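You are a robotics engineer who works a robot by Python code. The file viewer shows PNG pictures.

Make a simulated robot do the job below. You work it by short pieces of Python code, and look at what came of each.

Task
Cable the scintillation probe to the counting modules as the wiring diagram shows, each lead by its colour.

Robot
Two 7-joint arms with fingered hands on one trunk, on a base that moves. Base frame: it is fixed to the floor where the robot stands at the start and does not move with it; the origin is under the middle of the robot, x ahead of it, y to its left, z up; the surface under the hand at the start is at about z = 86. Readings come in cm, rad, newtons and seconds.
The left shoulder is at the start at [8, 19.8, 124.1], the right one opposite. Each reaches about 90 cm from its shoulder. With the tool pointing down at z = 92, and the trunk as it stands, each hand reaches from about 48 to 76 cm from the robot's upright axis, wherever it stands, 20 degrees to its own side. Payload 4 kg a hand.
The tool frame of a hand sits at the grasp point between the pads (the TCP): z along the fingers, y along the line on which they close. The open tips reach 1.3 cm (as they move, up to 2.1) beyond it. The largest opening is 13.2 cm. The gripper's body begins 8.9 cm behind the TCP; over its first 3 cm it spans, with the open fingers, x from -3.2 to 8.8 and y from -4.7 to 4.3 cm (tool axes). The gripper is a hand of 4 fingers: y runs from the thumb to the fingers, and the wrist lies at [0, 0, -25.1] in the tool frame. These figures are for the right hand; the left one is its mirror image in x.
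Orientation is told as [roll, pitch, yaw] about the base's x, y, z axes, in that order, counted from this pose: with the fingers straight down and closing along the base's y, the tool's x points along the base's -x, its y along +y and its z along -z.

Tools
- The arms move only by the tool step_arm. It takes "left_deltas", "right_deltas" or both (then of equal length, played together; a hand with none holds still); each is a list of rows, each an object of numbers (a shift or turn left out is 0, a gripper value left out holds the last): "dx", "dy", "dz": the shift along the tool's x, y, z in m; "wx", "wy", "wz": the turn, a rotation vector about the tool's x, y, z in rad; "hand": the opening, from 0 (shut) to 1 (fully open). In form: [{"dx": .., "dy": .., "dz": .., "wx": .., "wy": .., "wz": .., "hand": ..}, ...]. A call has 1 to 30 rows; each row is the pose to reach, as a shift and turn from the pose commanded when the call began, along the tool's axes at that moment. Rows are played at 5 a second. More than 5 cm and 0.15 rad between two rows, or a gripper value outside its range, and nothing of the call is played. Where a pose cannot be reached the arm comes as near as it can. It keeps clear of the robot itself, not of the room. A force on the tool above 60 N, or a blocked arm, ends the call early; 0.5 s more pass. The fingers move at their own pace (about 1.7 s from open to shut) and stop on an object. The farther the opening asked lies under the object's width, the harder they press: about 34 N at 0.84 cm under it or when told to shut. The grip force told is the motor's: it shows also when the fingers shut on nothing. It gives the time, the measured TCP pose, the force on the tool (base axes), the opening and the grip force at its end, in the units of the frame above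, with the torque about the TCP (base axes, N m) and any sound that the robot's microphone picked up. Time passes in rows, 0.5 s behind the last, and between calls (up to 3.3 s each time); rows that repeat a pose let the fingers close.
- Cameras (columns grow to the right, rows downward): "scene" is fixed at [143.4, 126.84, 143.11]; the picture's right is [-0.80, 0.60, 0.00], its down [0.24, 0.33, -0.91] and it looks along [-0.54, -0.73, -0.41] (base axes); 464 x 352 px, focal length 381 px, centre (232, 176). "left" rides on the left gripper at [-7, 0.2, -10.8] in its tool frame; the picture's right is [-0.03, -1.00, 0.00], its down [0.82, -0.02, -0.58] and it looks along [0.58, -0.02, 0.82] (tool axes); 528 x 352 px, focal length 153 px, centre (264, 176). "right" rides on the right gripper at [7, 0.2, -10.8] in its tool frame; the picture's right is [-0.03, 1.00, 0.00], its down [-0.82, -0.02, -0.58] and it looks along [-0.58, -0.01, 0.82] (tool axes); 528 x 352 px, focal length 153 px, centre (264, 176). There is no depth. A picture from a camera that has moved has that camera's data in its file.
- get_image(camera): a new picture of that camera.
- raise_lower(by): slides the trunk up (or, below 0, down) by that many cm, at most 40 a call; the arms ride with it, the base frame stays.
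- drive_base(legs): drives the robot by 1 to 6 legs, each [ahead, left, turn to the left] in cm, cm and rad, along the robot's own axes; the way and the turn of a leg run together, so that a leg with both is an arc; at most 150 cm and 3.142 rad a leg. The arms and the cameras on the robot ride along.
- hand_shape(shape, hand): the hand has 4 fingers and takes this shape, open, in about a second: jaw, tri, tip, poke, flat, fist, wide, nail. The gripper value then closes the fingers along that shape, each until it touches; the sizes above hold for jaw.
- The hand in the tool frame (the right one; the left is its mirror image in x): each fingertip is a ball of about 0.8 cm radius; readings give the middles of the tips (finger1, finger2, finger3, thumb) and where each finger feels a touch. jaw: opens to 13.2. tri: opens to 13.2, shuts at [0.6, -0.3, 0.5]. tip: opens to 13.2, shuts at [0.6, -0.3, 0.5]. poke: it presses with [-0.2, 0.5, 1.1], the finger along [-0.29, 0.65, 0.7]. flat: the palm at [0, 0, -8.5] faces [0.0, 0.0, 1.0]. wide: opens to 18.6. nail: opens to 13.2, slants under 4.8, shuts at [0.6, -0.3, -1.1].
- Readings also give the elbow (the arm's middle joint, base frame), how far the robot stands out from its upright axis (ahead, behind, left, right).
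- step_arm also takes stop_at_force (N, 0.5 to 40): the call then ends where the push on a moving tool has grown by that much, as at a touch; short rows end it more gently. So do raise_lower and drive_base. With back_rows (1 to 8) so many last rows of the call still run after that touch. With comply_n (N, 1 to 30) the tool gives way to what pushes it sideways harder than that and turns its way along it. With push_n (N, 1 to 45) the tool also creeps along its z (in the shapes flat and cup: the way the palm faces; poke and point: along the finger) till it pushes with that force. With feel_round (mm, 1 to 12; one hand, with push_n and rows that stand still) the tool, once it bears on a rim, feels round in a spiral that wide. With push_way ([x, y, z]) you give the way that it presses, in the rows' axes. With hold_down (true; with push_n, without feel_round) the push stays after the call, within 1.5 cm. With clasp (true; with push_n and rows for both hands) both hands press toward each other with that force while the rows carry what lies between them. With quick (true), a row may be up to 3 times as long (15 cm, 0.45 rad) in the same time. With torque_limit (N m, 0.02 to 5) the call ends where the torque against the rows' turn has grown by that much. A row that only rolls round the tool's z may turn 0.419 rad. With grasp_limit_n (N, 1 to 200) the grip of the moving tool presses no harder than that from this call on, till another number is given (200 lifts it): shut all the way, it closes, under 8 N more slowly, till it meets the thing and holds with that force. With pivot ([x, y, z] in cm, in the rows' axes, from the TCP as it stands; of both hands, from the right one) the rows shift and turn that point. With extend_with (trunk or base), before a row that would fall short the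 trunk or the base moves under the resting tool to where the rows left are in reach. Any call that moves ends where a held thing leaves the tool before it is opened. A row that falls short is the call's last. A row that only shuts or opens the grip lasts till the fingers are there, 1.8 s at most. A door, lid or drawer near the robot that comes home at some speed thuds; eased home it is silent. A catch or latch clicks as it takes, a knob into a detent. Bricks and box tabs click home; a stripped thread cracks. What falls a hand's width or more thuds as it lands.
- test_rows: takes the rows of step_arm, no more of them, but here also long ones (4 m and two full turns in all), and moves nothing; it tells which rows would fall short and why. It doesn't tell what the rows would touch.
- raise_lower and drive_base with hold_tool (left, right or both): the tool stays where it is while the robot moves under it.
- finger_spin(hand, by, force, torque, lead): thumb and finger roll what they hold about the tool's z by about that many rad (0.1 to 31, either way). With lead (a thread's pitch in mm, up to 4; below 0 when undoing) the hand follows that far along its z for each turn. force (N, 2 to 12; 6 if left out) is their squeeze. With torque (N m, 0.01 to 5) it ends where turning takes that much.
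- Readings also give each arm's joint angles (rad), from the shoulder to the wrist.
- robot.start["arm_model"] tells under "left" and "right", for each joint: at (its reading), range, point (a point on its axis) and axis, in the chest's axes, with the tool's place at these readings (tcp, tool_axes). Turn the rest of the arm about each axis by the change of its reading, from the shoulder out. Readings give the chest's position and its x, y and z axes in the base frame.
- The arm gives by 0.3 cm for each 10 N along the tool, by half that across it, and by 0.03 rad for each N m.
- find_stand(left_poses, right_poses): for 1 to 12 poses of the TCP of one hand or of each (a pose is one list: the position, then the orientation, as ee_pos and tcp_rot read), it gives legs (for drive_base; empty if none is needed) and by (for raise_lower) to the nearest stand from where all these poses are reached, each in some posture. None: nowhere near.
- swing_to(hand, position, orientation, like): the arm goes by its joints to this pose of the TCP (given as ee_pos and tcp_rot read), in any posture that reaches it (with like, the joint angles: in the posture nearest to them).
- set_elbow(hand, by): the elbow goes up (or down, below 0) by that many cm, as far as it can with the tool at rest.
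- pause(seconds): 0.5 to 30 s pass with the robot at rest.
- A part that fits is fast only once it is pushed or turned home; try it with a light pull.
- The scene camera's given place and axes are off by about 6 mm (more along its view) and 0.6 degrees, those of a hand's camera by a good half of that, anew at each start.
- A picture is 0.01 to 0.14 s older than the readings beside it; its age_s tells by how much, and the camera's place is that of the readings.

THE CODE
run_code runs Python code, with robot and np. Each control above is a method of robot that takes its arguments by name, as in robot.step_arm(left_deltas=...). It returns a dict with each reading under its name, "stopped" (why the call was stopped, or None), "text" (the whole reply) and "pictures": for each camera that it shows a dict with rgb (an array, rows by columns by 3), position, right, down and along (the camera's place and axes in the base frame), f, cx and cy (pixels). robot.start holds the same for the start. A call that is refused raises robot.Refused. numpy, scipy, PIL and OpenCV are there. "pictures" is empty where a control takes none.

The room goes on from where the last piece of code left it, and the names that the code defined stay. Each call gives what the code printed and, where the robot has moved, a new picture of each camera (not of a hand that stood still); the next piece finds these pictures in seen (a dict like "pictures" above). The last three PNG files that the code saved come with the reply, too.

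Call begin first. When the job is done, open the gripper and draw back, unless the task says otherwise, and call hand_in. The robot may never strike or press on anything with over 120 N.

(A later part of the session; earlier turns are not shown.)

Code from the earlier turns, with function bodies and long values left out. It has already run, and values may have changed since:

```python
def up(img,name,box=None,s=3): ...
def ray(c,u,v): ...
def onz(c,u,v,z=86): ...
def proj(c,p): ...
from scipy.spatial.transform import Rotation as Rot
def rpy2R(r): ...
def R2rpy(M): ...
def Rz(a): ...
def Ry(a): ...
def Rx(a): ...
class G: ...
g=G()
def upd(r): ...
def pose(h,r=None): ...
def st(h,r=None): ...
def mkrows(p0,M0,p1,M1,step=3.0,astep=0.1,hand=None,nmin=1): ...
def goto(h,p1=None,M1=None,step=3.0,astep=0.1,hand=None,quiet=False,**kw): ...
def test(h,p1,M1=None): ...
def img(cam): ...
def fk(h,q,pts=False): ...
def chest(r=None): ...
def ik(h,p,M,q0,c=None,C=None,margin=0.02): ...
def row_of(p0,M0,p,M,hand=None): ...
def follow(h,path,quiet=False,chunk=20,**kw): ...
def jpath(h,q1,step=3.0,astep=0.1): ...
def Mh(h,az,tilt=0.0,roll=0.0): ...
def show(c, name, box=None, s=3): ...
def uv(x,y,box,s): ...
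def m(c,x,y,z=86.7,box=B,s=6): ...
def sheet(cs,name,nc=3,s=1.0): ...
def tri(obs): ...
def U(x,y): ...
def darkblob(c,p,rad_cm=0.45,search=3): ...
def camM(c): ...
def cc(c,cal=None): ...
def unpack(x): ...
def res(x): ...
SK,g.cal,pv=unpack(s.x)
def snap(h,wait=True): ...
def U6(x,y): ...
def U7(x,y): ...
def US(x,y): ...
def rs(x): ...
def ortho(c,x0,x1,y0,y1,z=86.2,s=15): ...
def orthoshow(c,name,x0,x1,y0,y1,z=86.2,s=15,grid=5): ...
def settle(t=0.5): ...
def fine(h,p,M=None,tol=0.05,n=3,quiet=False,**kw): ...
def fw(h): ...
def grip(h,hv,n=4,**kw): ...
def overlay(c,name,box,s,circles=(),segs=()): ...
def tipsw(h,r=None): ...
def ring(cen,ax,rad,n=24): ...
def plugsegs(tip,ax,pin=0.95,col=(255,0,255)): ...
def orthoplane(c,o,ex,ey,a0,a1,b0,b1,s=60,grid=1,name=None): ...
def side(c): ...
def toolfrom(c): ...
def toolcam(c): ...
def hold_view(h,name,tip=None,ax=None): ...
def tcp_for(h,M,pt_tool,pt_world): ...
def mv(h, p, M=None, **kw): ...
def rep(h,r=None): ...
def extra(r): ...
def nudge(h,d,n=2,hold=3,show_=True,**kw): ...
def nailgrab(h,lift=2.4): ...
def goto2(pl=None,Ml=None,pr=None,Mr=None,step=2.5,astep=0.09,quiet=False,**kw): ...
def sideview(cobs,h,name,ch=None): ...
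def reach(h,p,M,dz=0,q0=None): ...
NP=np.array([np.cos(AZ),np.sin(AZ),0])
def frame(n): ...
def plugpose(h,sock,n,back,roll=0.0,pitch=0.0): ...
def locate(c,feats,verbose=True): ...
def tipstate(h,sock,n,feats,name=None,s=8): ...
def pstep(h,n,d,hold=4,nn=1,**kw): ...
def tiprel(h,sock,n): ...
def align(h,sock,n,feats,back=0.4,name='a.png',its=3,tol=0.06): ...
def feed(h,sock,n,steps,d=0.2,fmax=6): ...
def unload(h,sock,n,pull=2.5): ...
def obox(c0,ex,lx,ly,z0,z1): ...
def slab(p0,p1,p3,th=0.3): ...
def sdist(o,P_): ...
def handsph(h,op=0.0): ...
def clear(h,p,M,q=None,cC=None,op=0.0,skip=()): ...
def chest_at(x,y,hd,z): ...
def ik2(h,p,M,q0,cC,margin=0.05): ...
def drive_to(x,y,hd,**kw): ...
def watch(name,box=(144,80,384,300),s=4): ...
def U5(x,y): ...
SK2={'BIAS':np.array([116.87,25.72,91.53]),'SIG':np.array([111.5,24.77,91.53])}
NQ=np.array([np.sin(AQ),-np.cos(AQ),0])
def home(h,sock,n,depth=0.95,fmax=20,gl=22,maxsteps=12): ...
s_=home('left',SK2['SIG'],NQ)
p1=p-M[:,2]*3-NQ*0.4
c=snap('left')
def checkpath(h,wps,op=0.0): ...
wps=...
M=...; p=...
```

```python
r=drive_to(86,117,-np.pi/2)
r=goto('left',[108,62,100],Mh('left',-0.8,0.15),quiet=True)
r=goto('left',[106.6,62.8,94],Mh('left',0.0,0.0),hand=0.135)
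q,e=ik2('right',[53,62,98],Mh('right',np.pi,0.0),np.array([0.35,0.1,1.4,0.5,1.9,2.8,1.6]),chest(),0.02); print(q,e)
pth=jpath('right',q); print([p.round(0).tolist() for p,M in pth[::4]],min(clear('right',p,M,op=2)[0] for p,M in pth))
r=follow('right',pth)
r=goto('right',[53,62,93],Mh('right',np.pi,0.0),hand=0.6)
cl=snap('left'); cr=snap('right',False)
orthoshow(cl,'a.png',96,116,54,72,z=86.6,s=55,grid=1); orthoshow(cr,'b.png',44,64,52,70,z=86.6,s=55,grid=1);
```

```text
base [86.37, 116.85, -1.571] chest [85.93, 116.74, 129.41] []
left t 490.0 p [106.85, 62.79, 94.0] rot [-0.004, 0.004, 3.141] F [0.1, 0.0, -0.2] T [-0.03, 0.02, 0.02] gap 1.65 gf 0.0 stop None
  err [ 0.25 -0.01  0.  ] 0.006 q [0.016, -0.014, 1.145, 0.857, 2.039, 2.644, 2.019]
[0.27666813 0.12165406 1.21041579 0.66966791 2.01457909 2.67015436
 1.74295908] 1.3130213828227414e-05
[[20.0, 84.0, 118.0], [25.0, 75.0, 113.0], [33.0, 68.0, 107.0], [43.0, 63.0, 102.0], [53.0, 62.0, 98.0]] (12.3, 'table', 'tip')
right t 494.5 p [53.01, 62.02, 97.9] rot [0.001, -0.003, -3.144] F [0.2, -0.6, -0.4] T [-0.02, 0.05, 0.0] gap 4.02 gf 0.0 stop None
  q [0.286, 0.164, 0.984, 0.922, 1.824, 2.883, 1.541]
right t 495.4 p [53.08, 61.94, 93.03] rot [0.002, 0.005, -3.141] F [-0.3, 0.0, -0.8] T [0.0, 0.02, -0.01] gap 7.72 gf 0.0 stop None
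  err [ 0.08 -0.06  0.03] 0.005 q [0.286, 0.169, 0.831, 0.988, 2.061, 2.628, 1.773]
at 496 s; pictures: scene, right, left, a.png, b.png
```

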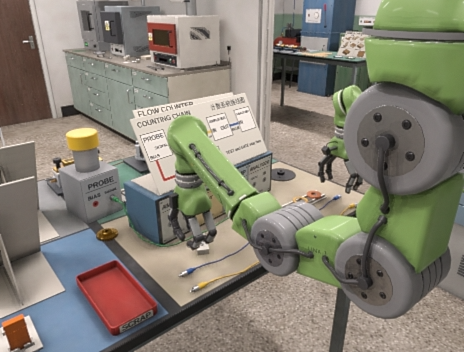

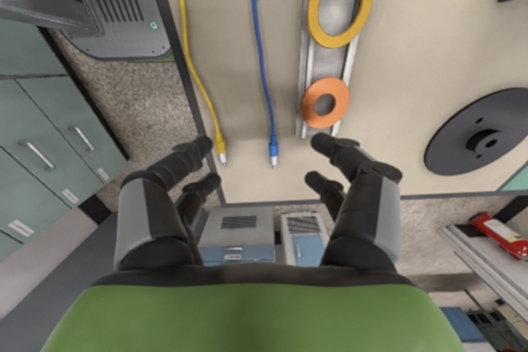

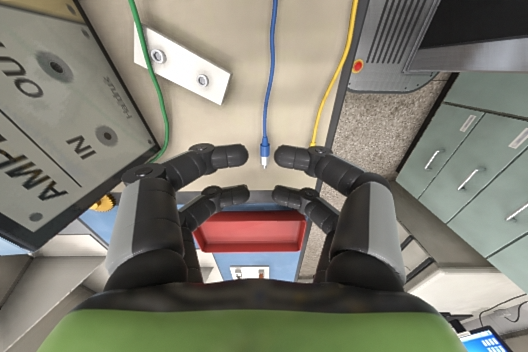

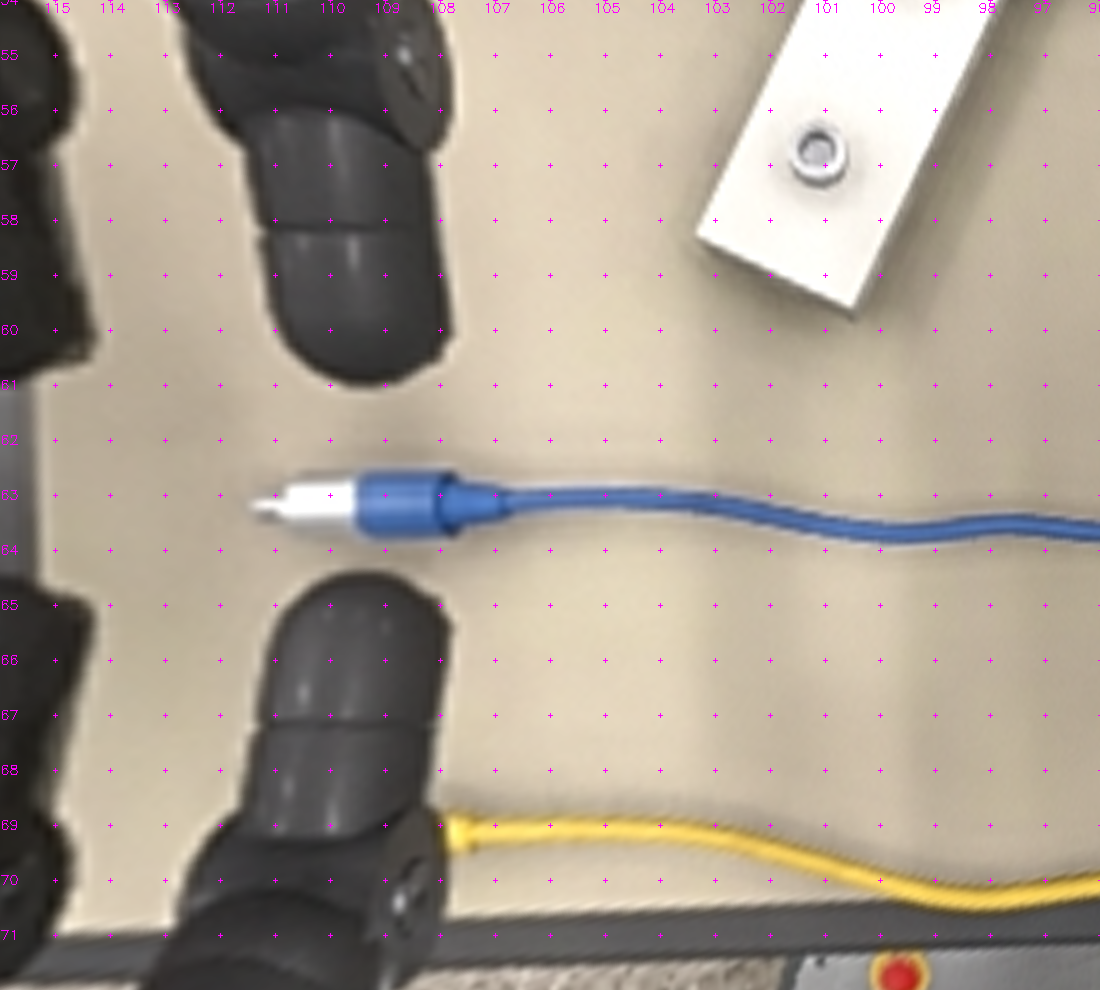

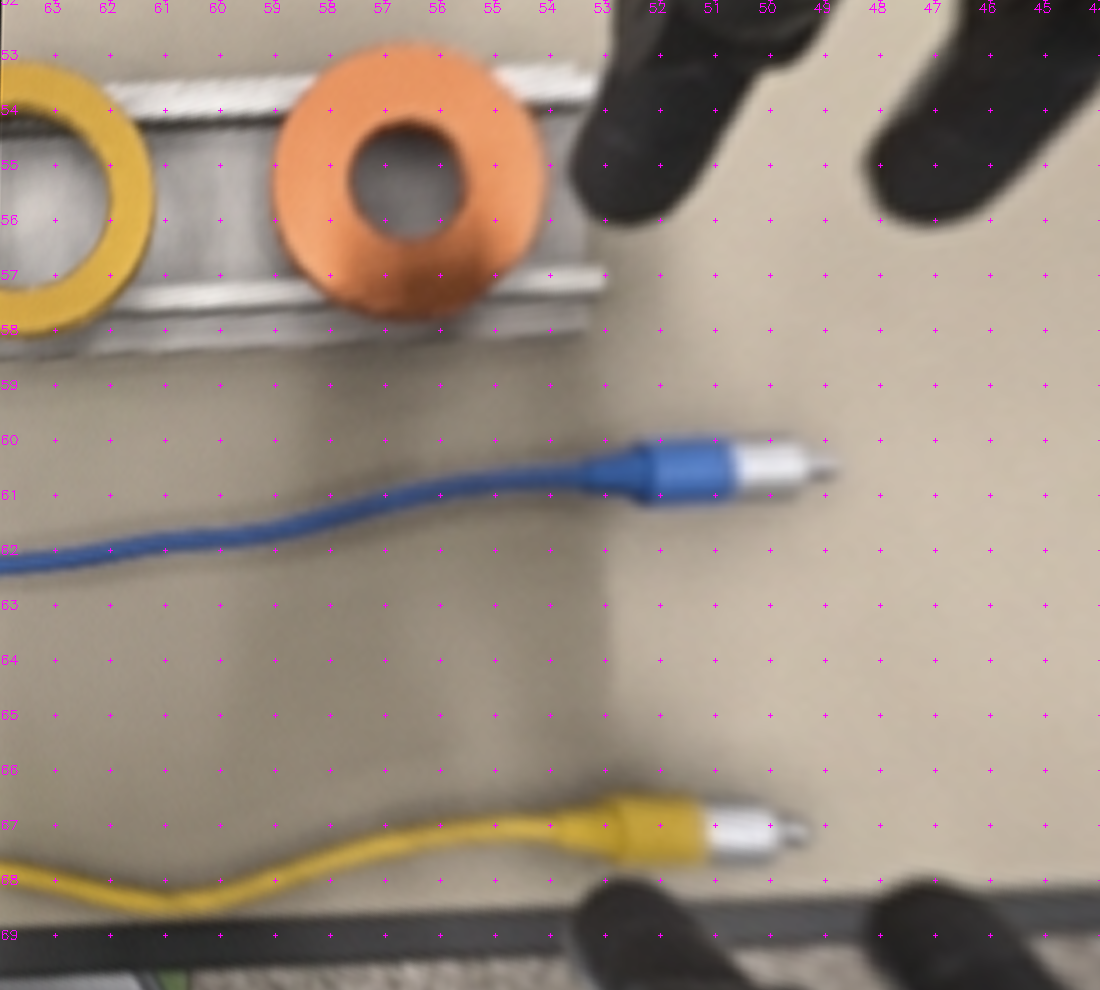

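```python
def pregrasp(h,tip,az,name='a.png',z=86.5,L=4.93):
    a=np.array([np.cos(az),np.sin(az),0]); p=np.r_[np.array(tip[:2])-L*a[:2],z]
    goto(h,p+[0,0,2.5],Mh(h,az),quiet=True,step=2)
    mv(h,p,Mh(h,az),step=1.0,stop_at_force=4)
    c=snap(h); pc=toolfrom(c)[0]; print('cam pose',pc.round(2)); rep(h)
    overlay(toolcam(c),name,(184,110,344,260),7,[(q,0.8,(0,255,255)) for q in g.last[h+'_fingertips']],plugsegs(fw(h)*L+[0,0,(pc[2]+pose(h)[0][2])/2-86.6],fw(h)));
pregrasp('left',[111.45,63.2],0.02)
```

```text
cam pose [106.51  63.01  86.46]
left t 499.2 [106.56, 62.97, 86.49] [0.0, -0.002, -3.119] F [0.14, 0.03, -0.2] T [0.0, 0.01, 0.01] gap 1.66 gf 0.1 
   tips [[-1.84, 1.74, -1.16], [1.81, 1.65, -1.07], [1.78, -1.73, -1.07], [-1.99, -1.61, -1.07]] None []
at 499 s; pictures: scene, left, a.png
```

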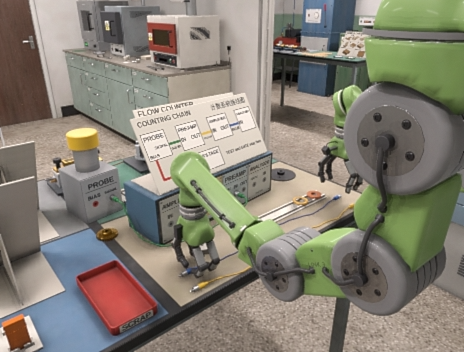

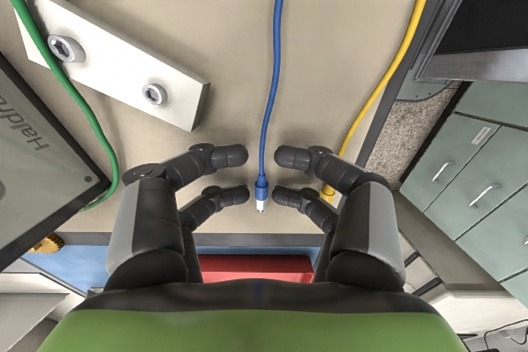

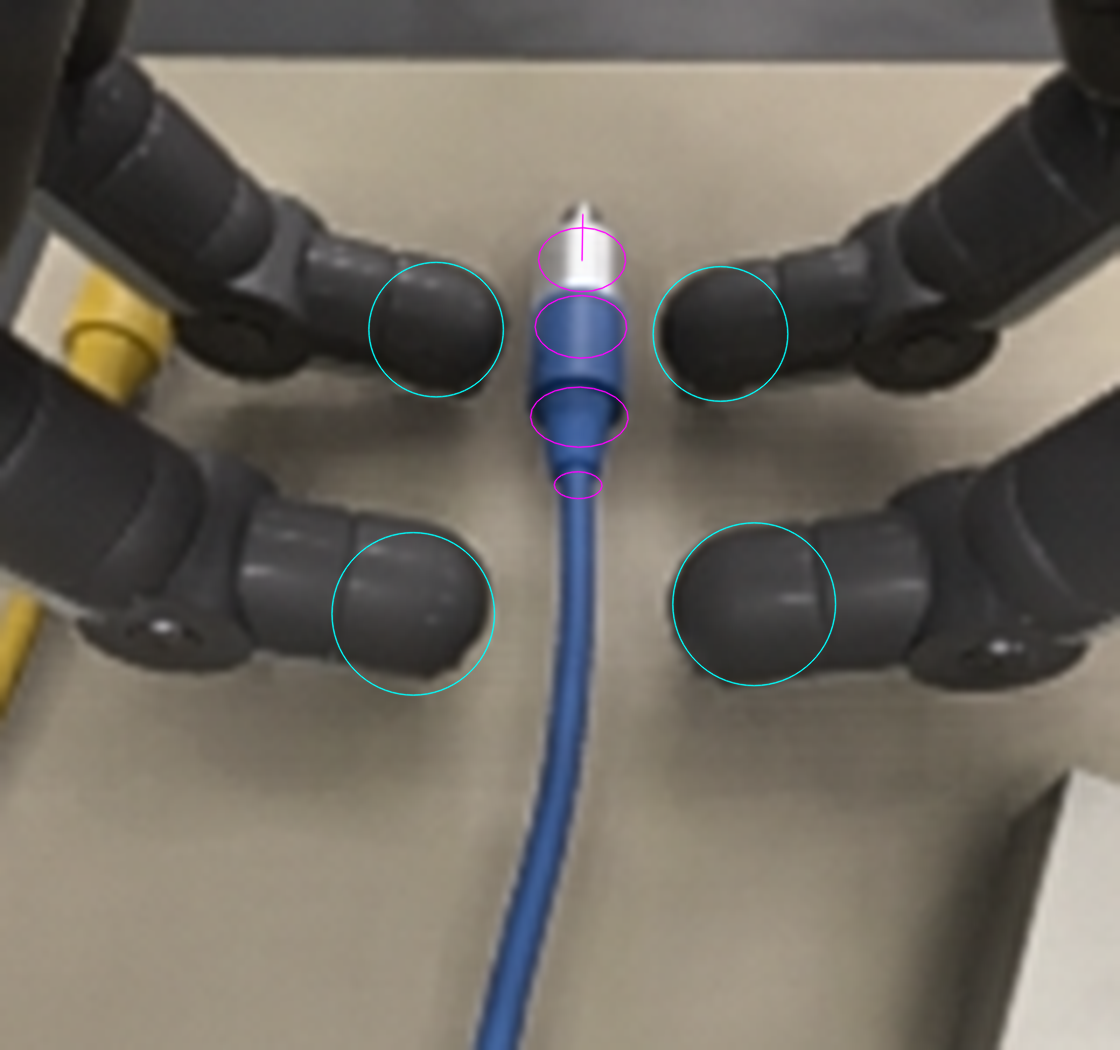

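```python
nudge('left',[0.05,0,-0.5],hold=2)
nailgrab('left',lift=3.0)
c=hold_view('left','a.png',[5.0,0,-0.8])
nudge('left',[5.2,2.0,1.0],n=10,hold=2)
cr=snap('right'); orthoshow(cr,'b.png',46,66,52,70,z=86.6,s=55,grid=1);
```

```text
left [106.53, 63.03, 86.04] F [-0.04, -0.05, -0.53] T [0.03, 0.0, -0.01] gap 1.66 None []
left t 502.0 [106.51, 63.02, 85.75] [0.001, -0.002, -3.119] F [0.91, -0.23, 2.69] T [0.03, -0.04, -0.01] gap 1.82 gf 0.0 
   tips [[-1.84, 1.74, -1.16], [1.81, 1.65, -1.07], [1.78, -1.73, -1.07], [-1.93, -1.66, -1.07]] [None, [1.94, 1.61, -0.23], [1.85, -1.62, -0.31], [-1.74, -1.62, -0.31]] []
left t 503.7 [106.5, 63.05, 85.79] [0.0, -0.002, -3.119] F [0.02, -0.12, 3.43] T [-0.04, -0.01, 0.01] gap 0.3 gf 4.8 
   tips [[-1.82, 0.62, -0.96], [1.79, 1.18, -1.21], [1.83, -1.23, -1.09], [-1.88, -0.82, -1.09]] [[-1.81, 0.63, -0.29], [1.88, 0.63, -1.1], [1.75, -0.6, -0.9], None] []
left [106.6, 63.08, 88.6] F [-0.18, 0.04, 0.41] T [-0.01, -0.03, 0.01] gap 0.24 [None, [1.82, 0.66, -1.05], [1.78, -0.64, -0.93], None] []
left t 506.3 [106.6, 63.07, 88.56] [0.0, -0.002, -3.119] F [-0.12, 0.04, -0.31] T [0.01, -0.02, -0.03] gap 0.15 gf 10.1 
   tips [[-1.78, 0.59, -1.09], [1.81, 1.15, -1.21], [1.76, -1.09, -1.06], [-1.88, -0.7, -1.07]] [None, [1.91, 0.53, -0.99], [1.78, -0.64, -1.09], None] []
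left [111.75, 65.07, 89.72] F [0.07, -0.09, -0.23] T [0.03, 0.01, -0.04] gap 0.14 [None, [1.84, 0.48, -0.98], [1.81, -0.72, -1.05], None] []
at 510 s; pictures: scene, left, a.png, b.png
```

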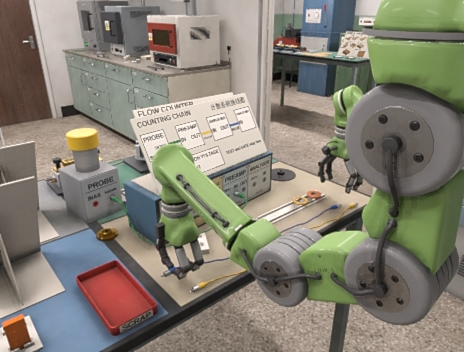

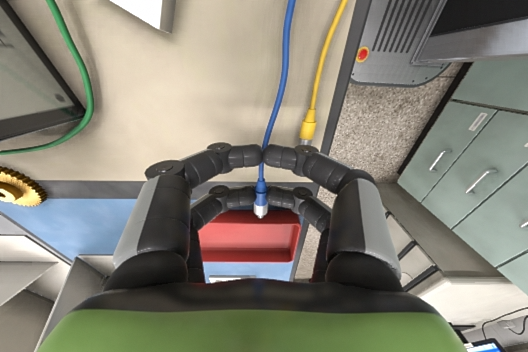

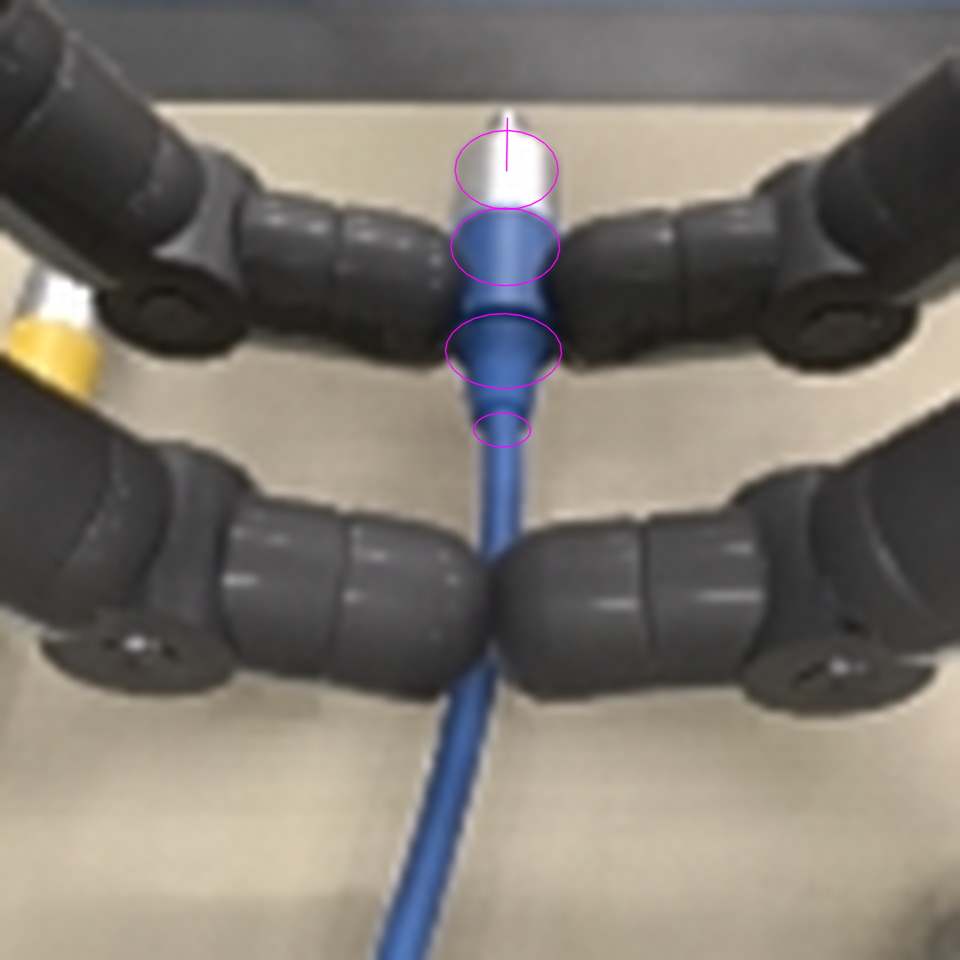

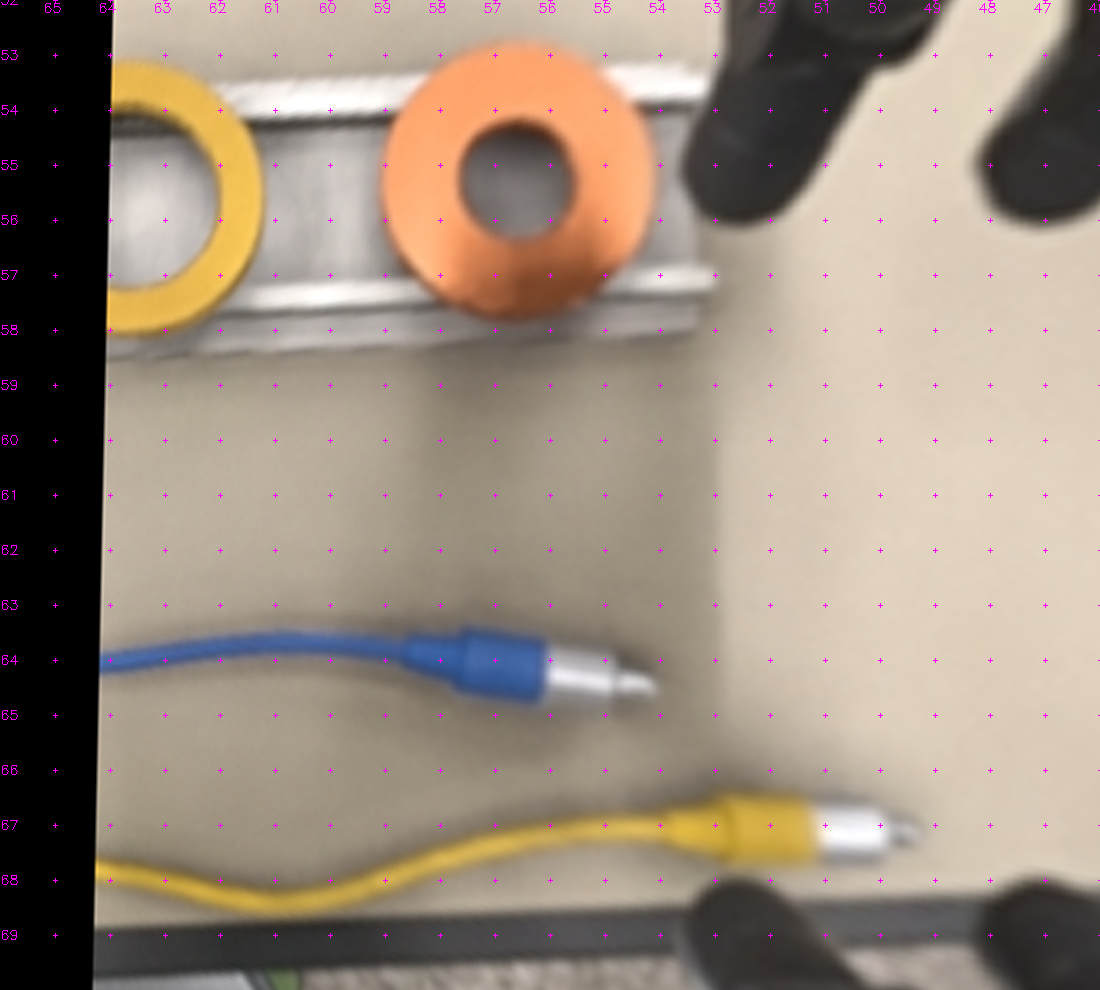

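```python
r=goto('right',[57,63.5,94],None,quiet=True)
r=upd(robot.hand_shape(shape='nail',hand='right')); r=grip('right',0.135,n=3)
pregrasp('right',[54.05,64.5],np.pi-0.13,L=4.9)
```

```text
right t 514.5 p [57.05, 63.5, 94.07] rot [0.004, 0.005, -3.141] F [0.4, 0.0, -1.1] T [0.02, 0.0, 0.01] gap 1.74 gf 0.1 stop None
  tips [[1.79, 1.63, -1.1], [-1.81, 1.68, -1.13], [-1.82, -1.66, -1.05], [1.86, -1.75, -1.07]] ['left_touch: [-, [1.86, 0.54, -1.03], [1.76, -0.57, -0.94], -]']
cam pose [58.94 63.92 86.58]
right t 518.1 [58.9, 63.95, 86.49] [0.002, 0.003, 3.007] F [-0.01, 0.3, 0.13] T [0.05, 0.02, 0.01] gap 1.77 gf 0.1 
   tips [[1.79, 1.63, -1.1], [-1.81, 1.68, -1.13], [-1.82, -1.66, -1.05], [1.93, -1.75, -0.98]] None []
at 518 s; pictures: scene, right, a.png
```

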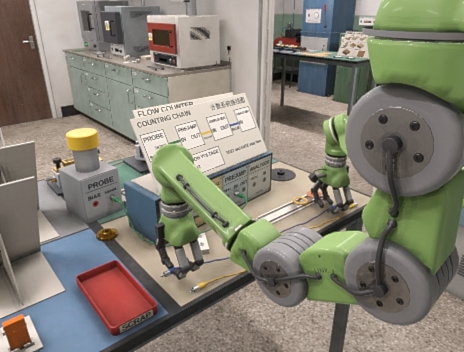

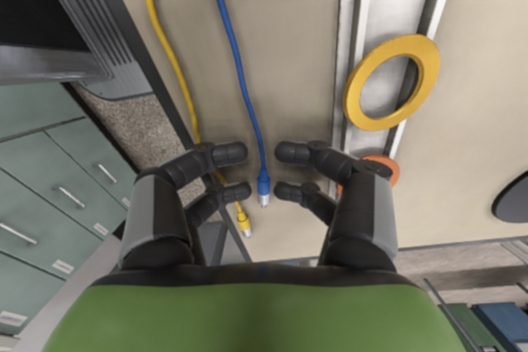

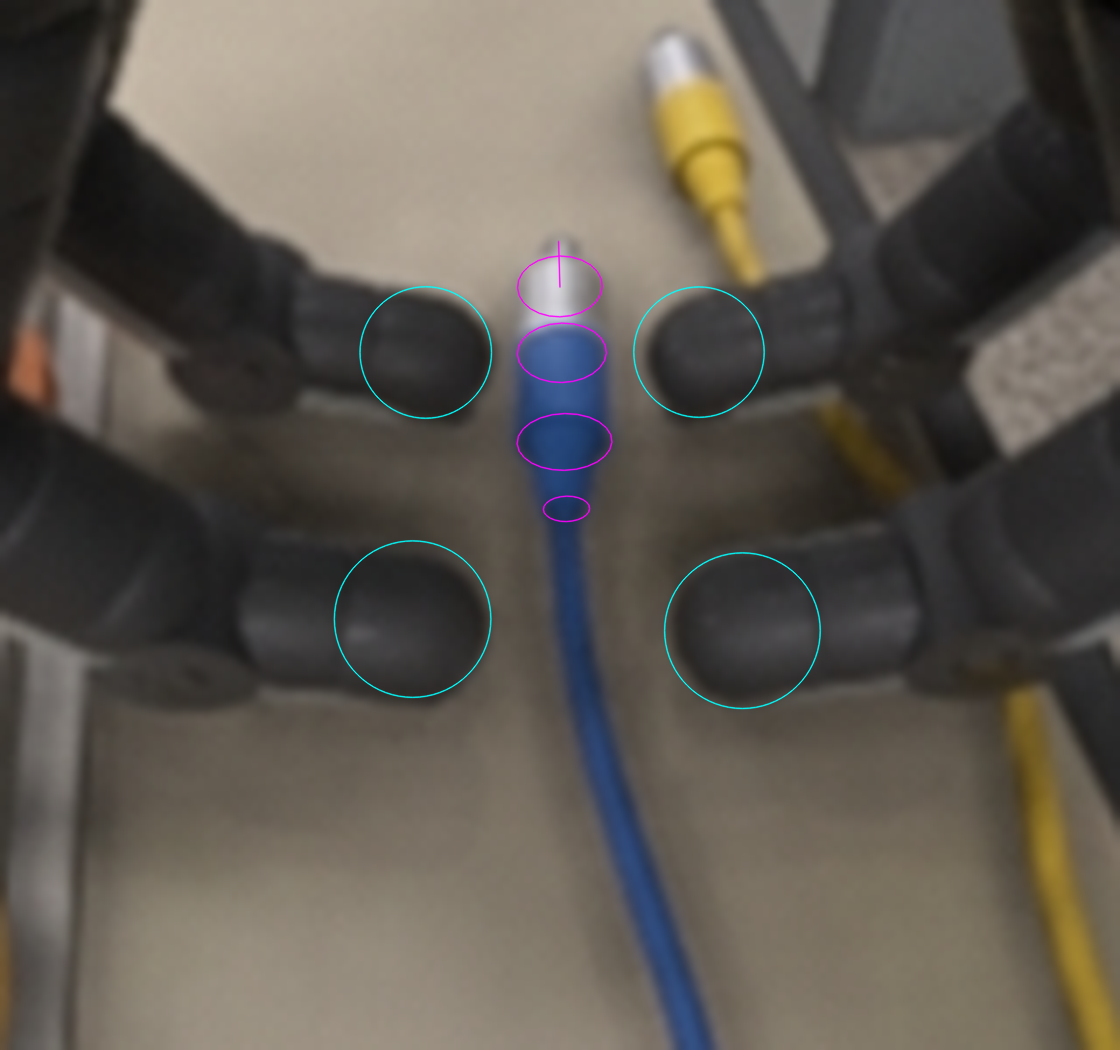

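```python
nudge('right',[0,0,-0.5],hold=2)
nailgrab('right',lift=3.0)
r=upd(robot.step_arm(right_deltas=[{'hand':0.0}]*4,left_deltas=[{'hand':0.0}]*4,grasp_limit_n=15)); rep('right'); rep('left')
c=hold_view('right','a.png',[-4.95,0,-0.75]); c=hold_view('left','b.png',[5.05,0,-0.75])
```

```text
right [58.86, 63.98, 85.95] F [0.39, -0.05, -0.3] T [0.01, 0.0, 0.02] gap 1.77 None []
right t 520.7 [58.84, 64.01, 85.66] [0.002, 0.003, 3.007] F [-0.42, 0.74, 2.35] T [0.01, -0.02, -0.01] gap 1.81 gf 0.2 
   tips [[1.79, 1.63, -1.1], [-1.81, 1.68, -1.13], [-1.82, -1.66, -1.05], [1.83, -1.69, -1.11]] [None, None, [-1.98, -1.63, -0.27], [1.84, -1.59, -0.26]] []
right t 522.3 [58.86, 63.98, 85.7] [0.002, 0.005, 3.007] F [0.12, 0.41, 3.37] T [0.02, -0.02, -0.01] gap 0.3 gf 4.8 
   tips [[1.78, 0.71, -1.0], [-1.86, 1.27, -1.08], [-1.72, -1.18, -1.01], [1.82, -0.82, -0.96]] [[1.8, 0.53, -0.33], [-1.91, 0.61, -1.01], [-1.81, -0.57, -1.1], [1.77, -0.75, -0.38]] []
right [58.84, 63.98, 88.72] F [0.36, -0.17, -0.01] T [-0.03, 0.01, -0.01] gap 0.27 [None, [-1.87, 0.57, -1.01], [-1.85, -0.58, -1.2], None] []
right t 525.0 [58.84, 63.98, 88.71] [0.002, 0.003, 3.007] F [0.09, -0.02, -0.2] T [-0.02, -0.01, 0.0] gap 0.22 gf 10.3 
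   tips [[1.78, 0.52, -1.12], [-1.82, 1.04, -1.1], [-1.77, -1.18, -1.15], [1.94, -0.78, -1.1]] [None, [-1.88, 0.51, -1.01], [-1.84, -0.56, -0.94], None] []
right t 526.5 [58.84, 63.99, 88.72] [0.002, 0.003, 3.007] F [0.19, 0.2, -0.26] T [0.01, 0.02, 0.0] gap 0.14 gf 14.7 
   tips [[1.78, 0.52, -1.12], [-1.83, 1.04, -1.15], [-1.77, -1.18, -1.15], [1.94, -0.78, -1.1]] [None, [-1.89, 0.46, -0.89], [-1.79, -0.64, -0.93], None] []
left t 526.5 [111.73, 64.94, 89.86] [0.0, -0.002, -3.119] F [-0.06, -0.14, -0.3] T [0.01, 0.01, -0.02] gap 0.08 gf 15.3 
   tips [[-1.74, 0.5, -1.07], [1.81, 1.15, -1.21], [1.85, -1.07, -1.14], [-2.01, -0.68, -1.03]] [None, [1.87, 0.63, -0.88], [1.93, -0.58, -1.04], None] []
at 527 s; pictures: scene, right, a.png, b.png
```

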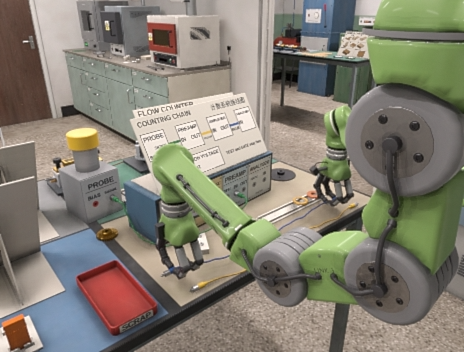

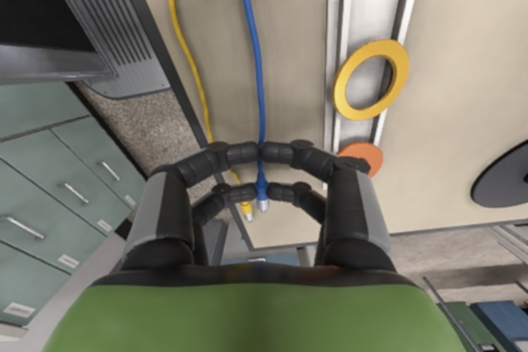

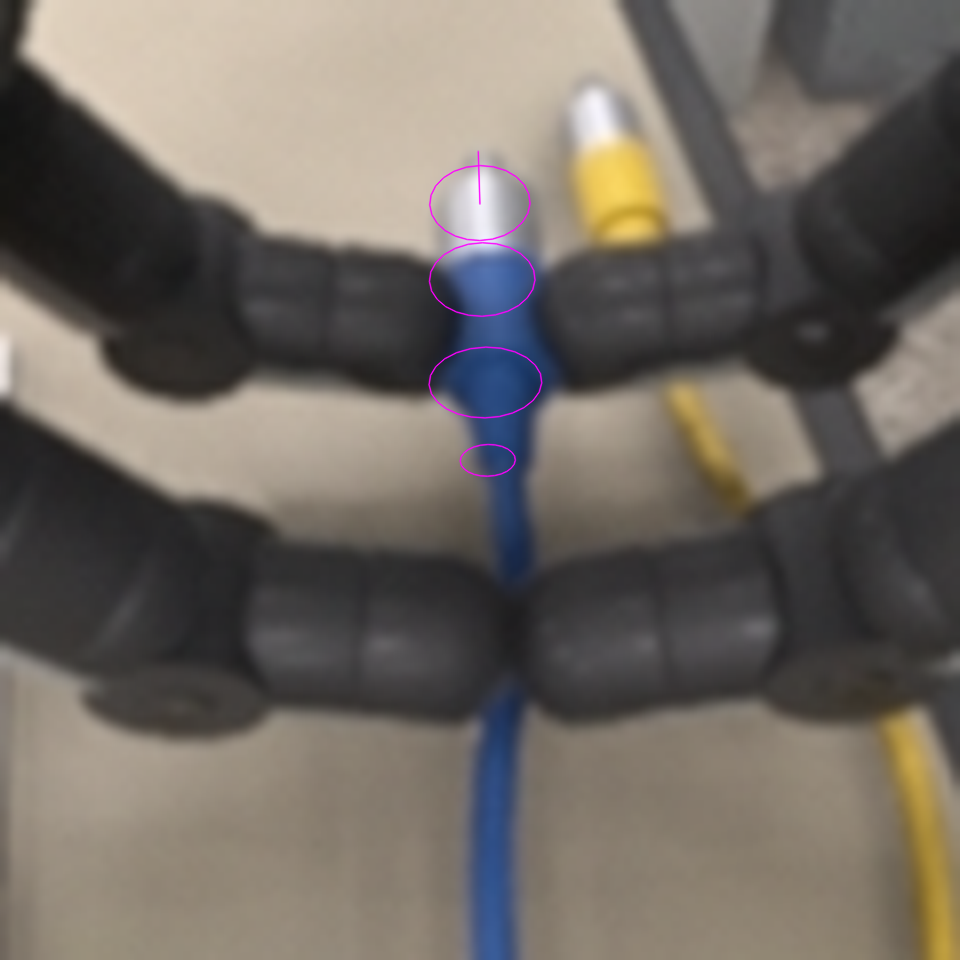

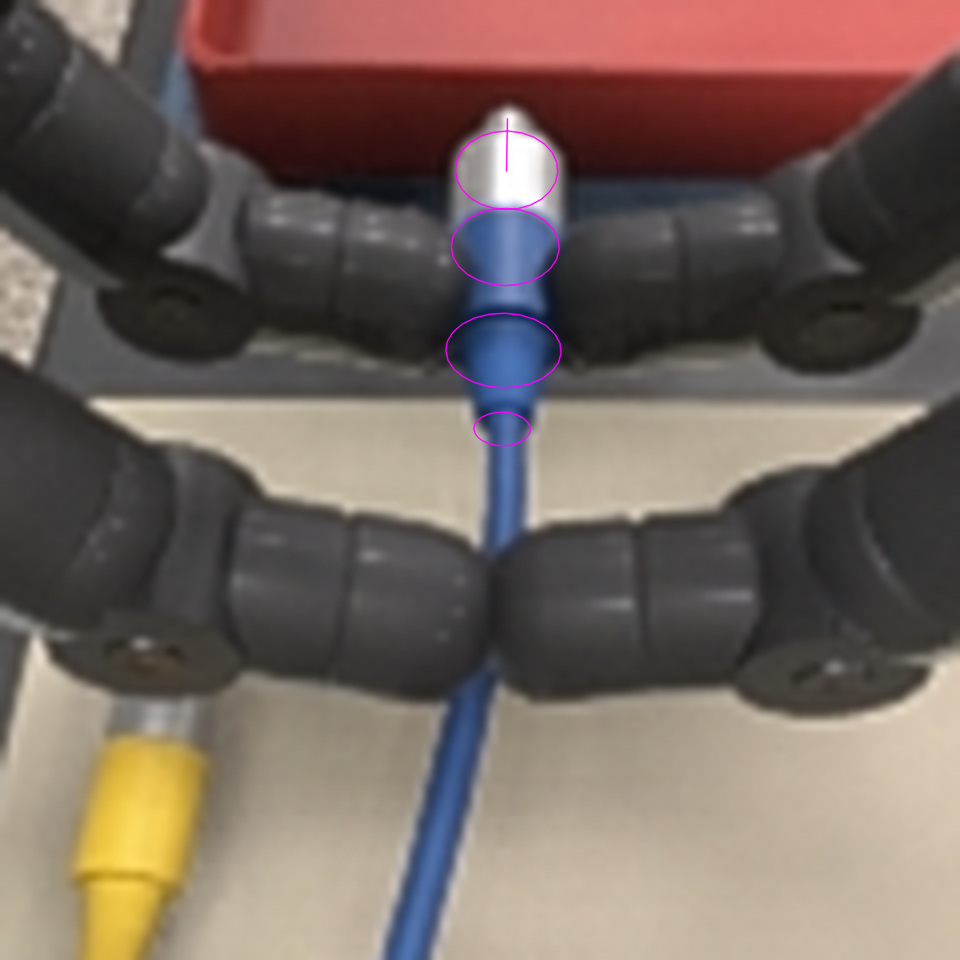

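```python
g.tip={'right':(np.array([-4.92,-0.07,-0.72]),np.array([-1,0.025,0.])),'left':(np.array([5.15,0.03,-0.78]),np.array([1,0,0.]))}
r=goto2([110,64,98],Mh('left',-0.1,0.1),[60,62,97],Mh('right',np.pi+0.1,0.05),step=1.5)
p,M=plugpose('right',SK['NIN'],NP,3.0)
r=goto2([110,62,106],Mh('left',-0.5,0.35),p+[0,2,6],M,step=1.5)
r=goto('right',p,M,step=1.2,quiet=True)
p,M=plugpose('right',SK['NIN'],NP,1.3); settle(); goto('right',p,M,step=0.8)
F1={k:SK[k] for k in SK if k!='PIN'}
e=tipstate('right',SK['NIN'],NP,F1,'a.png')
```

```text
left [109.84, 64.06, 97.84] [-0.004, 0.093, 3.046] err [-0.2  0.1 -0.2] F [1.1, 0.0, -0.3] gf 14.7 q [0.03, -0.094, 1.288, 0.848, 1.836, 2.756, 1.766]
right [60.19, 61.97, 96.92] [-0.002, -0.049, -3.041] err [ 0.2 -0.  -0.1] F [0.4, -0.4, -0.9] gf 15.2 q [0.113, 0.072, 1.056, 0.934, 1.836, 2.812, 1.653]
[]
left [110.1, 62.09, 105.95] [0.003, 0.354, 2.639] err [ 0.1  0.1 -0. ] F [0.8, -0.1, -1.6] gf 14.9 q [-0.087, -0.136, 1.511, 0.792, 1.689, 2.639, 1.452]
right [66.49, 53.29, 96.87] [-0.003, -0.003, -1.448] err [-0.2 -0.   0.1] F [-0.2, 0.3, -0.9] gf 14.7 q [0.003, 0.471, 0.84, 0.578, 2.222, 2.409, 0.532]
[]
right t 535.6 p [66.89, 49.64, 90.77] rot [0.005, 0.005, -1.454] F [0.3, 0.5, -0.4] T [0.0, 0.01, 0.04] gap 0.06 gf 14.6 stop None
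  err [-0.01  0.01 -0.04] 0.008 q [-0.002, 0.73, 0.438, 0.522, 2.433, 2.089, 0.745]
 feats [('HV', [-0.1, -0.0]), ('TEST', [0.1, 0.2]), ('NIN', [0.0, -0.1])] corr [-0.072  0.035 -0.016 -0.001 -0.    -0.002]
 tip fwd/left/up: vision [-1.08 -0.1   0.01] readings [-1.26 -0.06 -0.06] axis [ 1.    -0.001 -0.004]
at 536 s; pictures: scene, right, left, a.png
```

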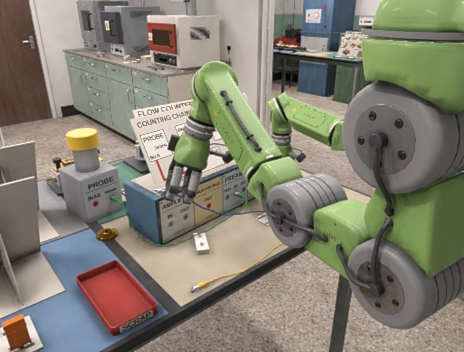

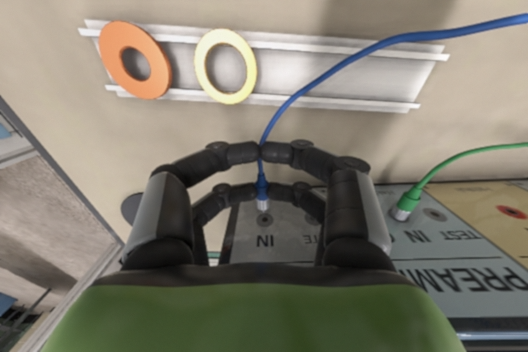

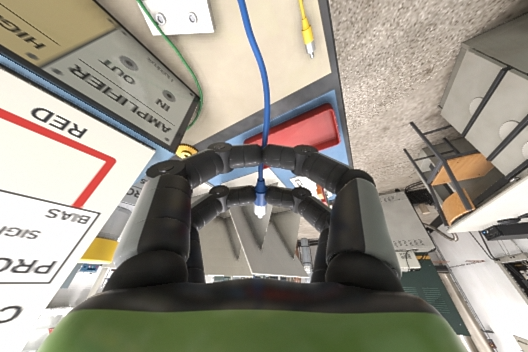

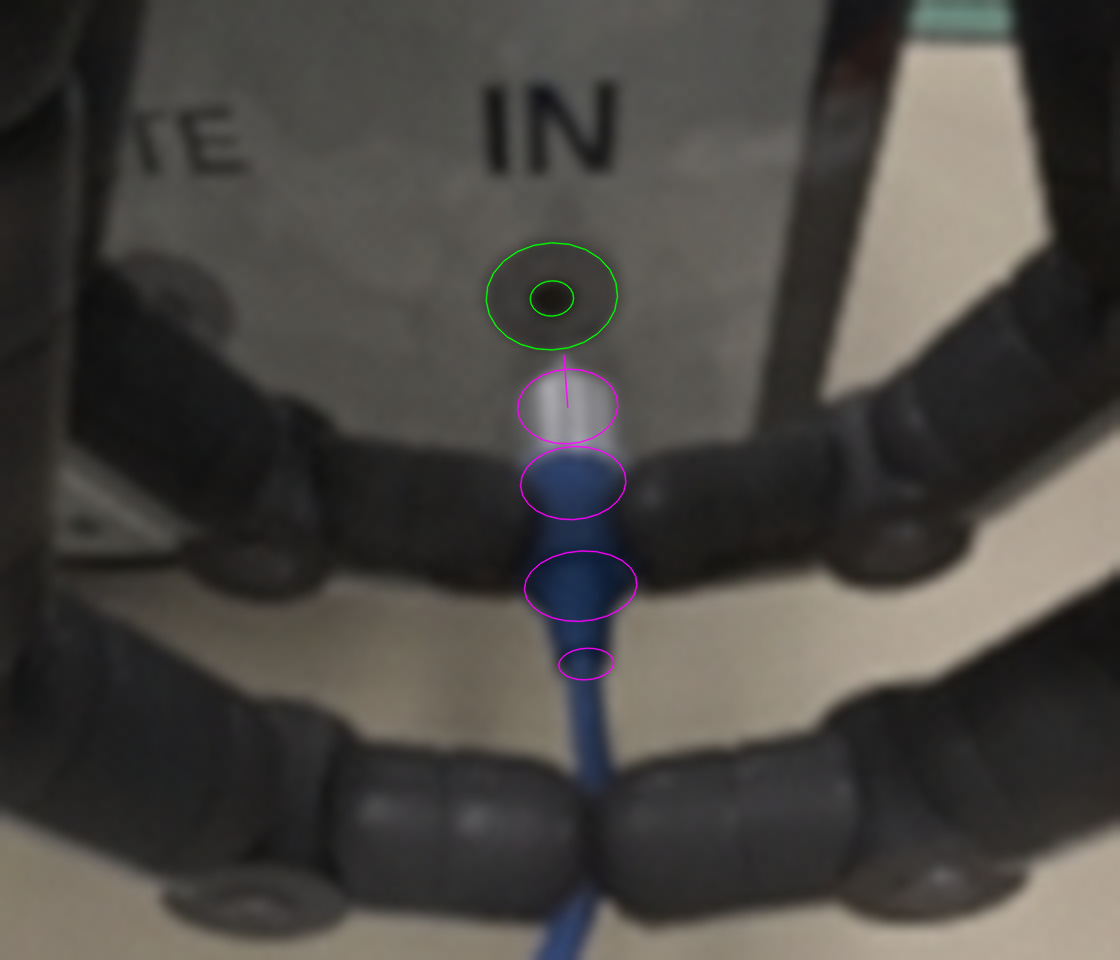

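```python
def enter(h,sock,n,feats,fmax=4):
    e=align(h,sock,n,feats,back=0.35,name='a.png')
    off=e-tiprel(h,sock,n)
    feed(h,sock,n,7,0.2,fmax)
    d=tiprel(h,sock,n)[0]+off[0]
    e=tipstate(h,sock,n,feats,'b.png'); print('depth',round(d,2),e[0][0].round(2))
    return (d+e[0][0])/2
d=enter('right',SK['NIN'],NP,F1)
if d>0.3:
    s_=home('right',SK['NIN'],NP); print('snap',s_)
    e=tipstate('right',SK['NIN'],NP,F1,'c.png'); rep('right')
```

```text
feats [('HV', [-0.1, -0.1]), ('TEST', [0.1, 0.2]), ('NIN', [0.0, -0.1])] corr [-0.071  0.031 -0.027 -0.001 -0.    -0.001]
 tip fwd/left/up: vision [-1.09 -0.1   0.01] readings [-1.27 -0.06 -0.06] axis [ 1.    -0.001 -0.004]
 feats [('HV', [0.0, 0.0]), ('TEST', [-0.0, 0.0]), ('NIN', [0.0, -0.1])] corr [-0.035  0.118  0.004 -0.002 -0.003 -0.001]
 tip fwd/left/up: vision [-0.32 -0.02  0.02] readings [-0.49 -0.   -0.16] axis [ 1.    -0.002 -0.004]
0 tip [-0.26  0.02 -0.05] F [-0.  -0.  -0.3] gf 15.6 []
1 tip [-0.05 -0.07 -0.11] F [-0.2  0.3 -0.4] gf 14.9 []
2 tip [ 0.11 -0.01 -0.04] F [-2.2  0.3  0.2] gf 14.4 []
3 tip [ 0.3  -0.12 -0.17] F [-3.9  0.6  0.1] gf 14.7 []
4 tip [ 0.47 -0.11 -0.18] F [-5.7 -0.2  0.6] gf 15.1 []
 feats [('TEST', [0.0, -0.0])] corr [-0.009  0.041  0.004 -0.001 -0.     0.001]
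 tip fwd/left/up: vision [ 0.5   0.06 -0.1 ] readings [ 0.47 -0.11 -0.18] axis [ 1.    -0.003 -0.006]
depth 0.63 0.5
grip 22.3 []
0 tip [ 0.49  0.07 -0.23] F [-7.6  0.3  0.2] gf 22.0 []
1 tip [ 0.48 -0.06 -0.2 ] F [-9.8  0.4  0.4] gf 22.0 []
2 tip [ 0.43 -0.09 -0.34] F [-12.    0.2   1. ] gf 22.2 []
3 tip [ 1.01 -0.08 -0.17] F [-8.4  0.5  0.4] gf 22.0 ['heard: snap']
4 tip [ 1.06 -0.09 -0.19] F [-9.8  0.4  0.6] gf 21.6 []
5 tip [ 1.07 -0.06 -0.15] F [-12.2  -0.3   0.3] gf 21.9 []
6 tip [ 1.11 -0.06 -0.19] F [-16.9  -0.6   2.2] gf 22.4 []
snap True
 feats [('TEST', [0.0, -0.0])] corr [-0.017  0.021  0.017 -0.    -0.001  0.001]
 tip fwd/left/up: vision [ 1.17 -0.01 -0.15] readings [ 1.12 -0.05 -0.19] axis [ 1.    -0.003 -0.005]
right t 555.3 [67.23, 47.24, 90.65] [0.006, 0.006, -1.456] F [-2.89, 17.48, 2.07] T [-0.19, -0.03, -0.04] gap 0.01 gf 21.8 
   tips [[1.79, 0.5, -1.04], [-1.83, 1.04, -1.15], [-1.73, -1.16, -1.22], [1.93, -0.69, -1.03]] [None, [-1.86, 0.56, -0.86], [-1.73, -0.62, -0.91], None] []
at 555 s; pictures: scene, right, a.png, b.png, c.png
```

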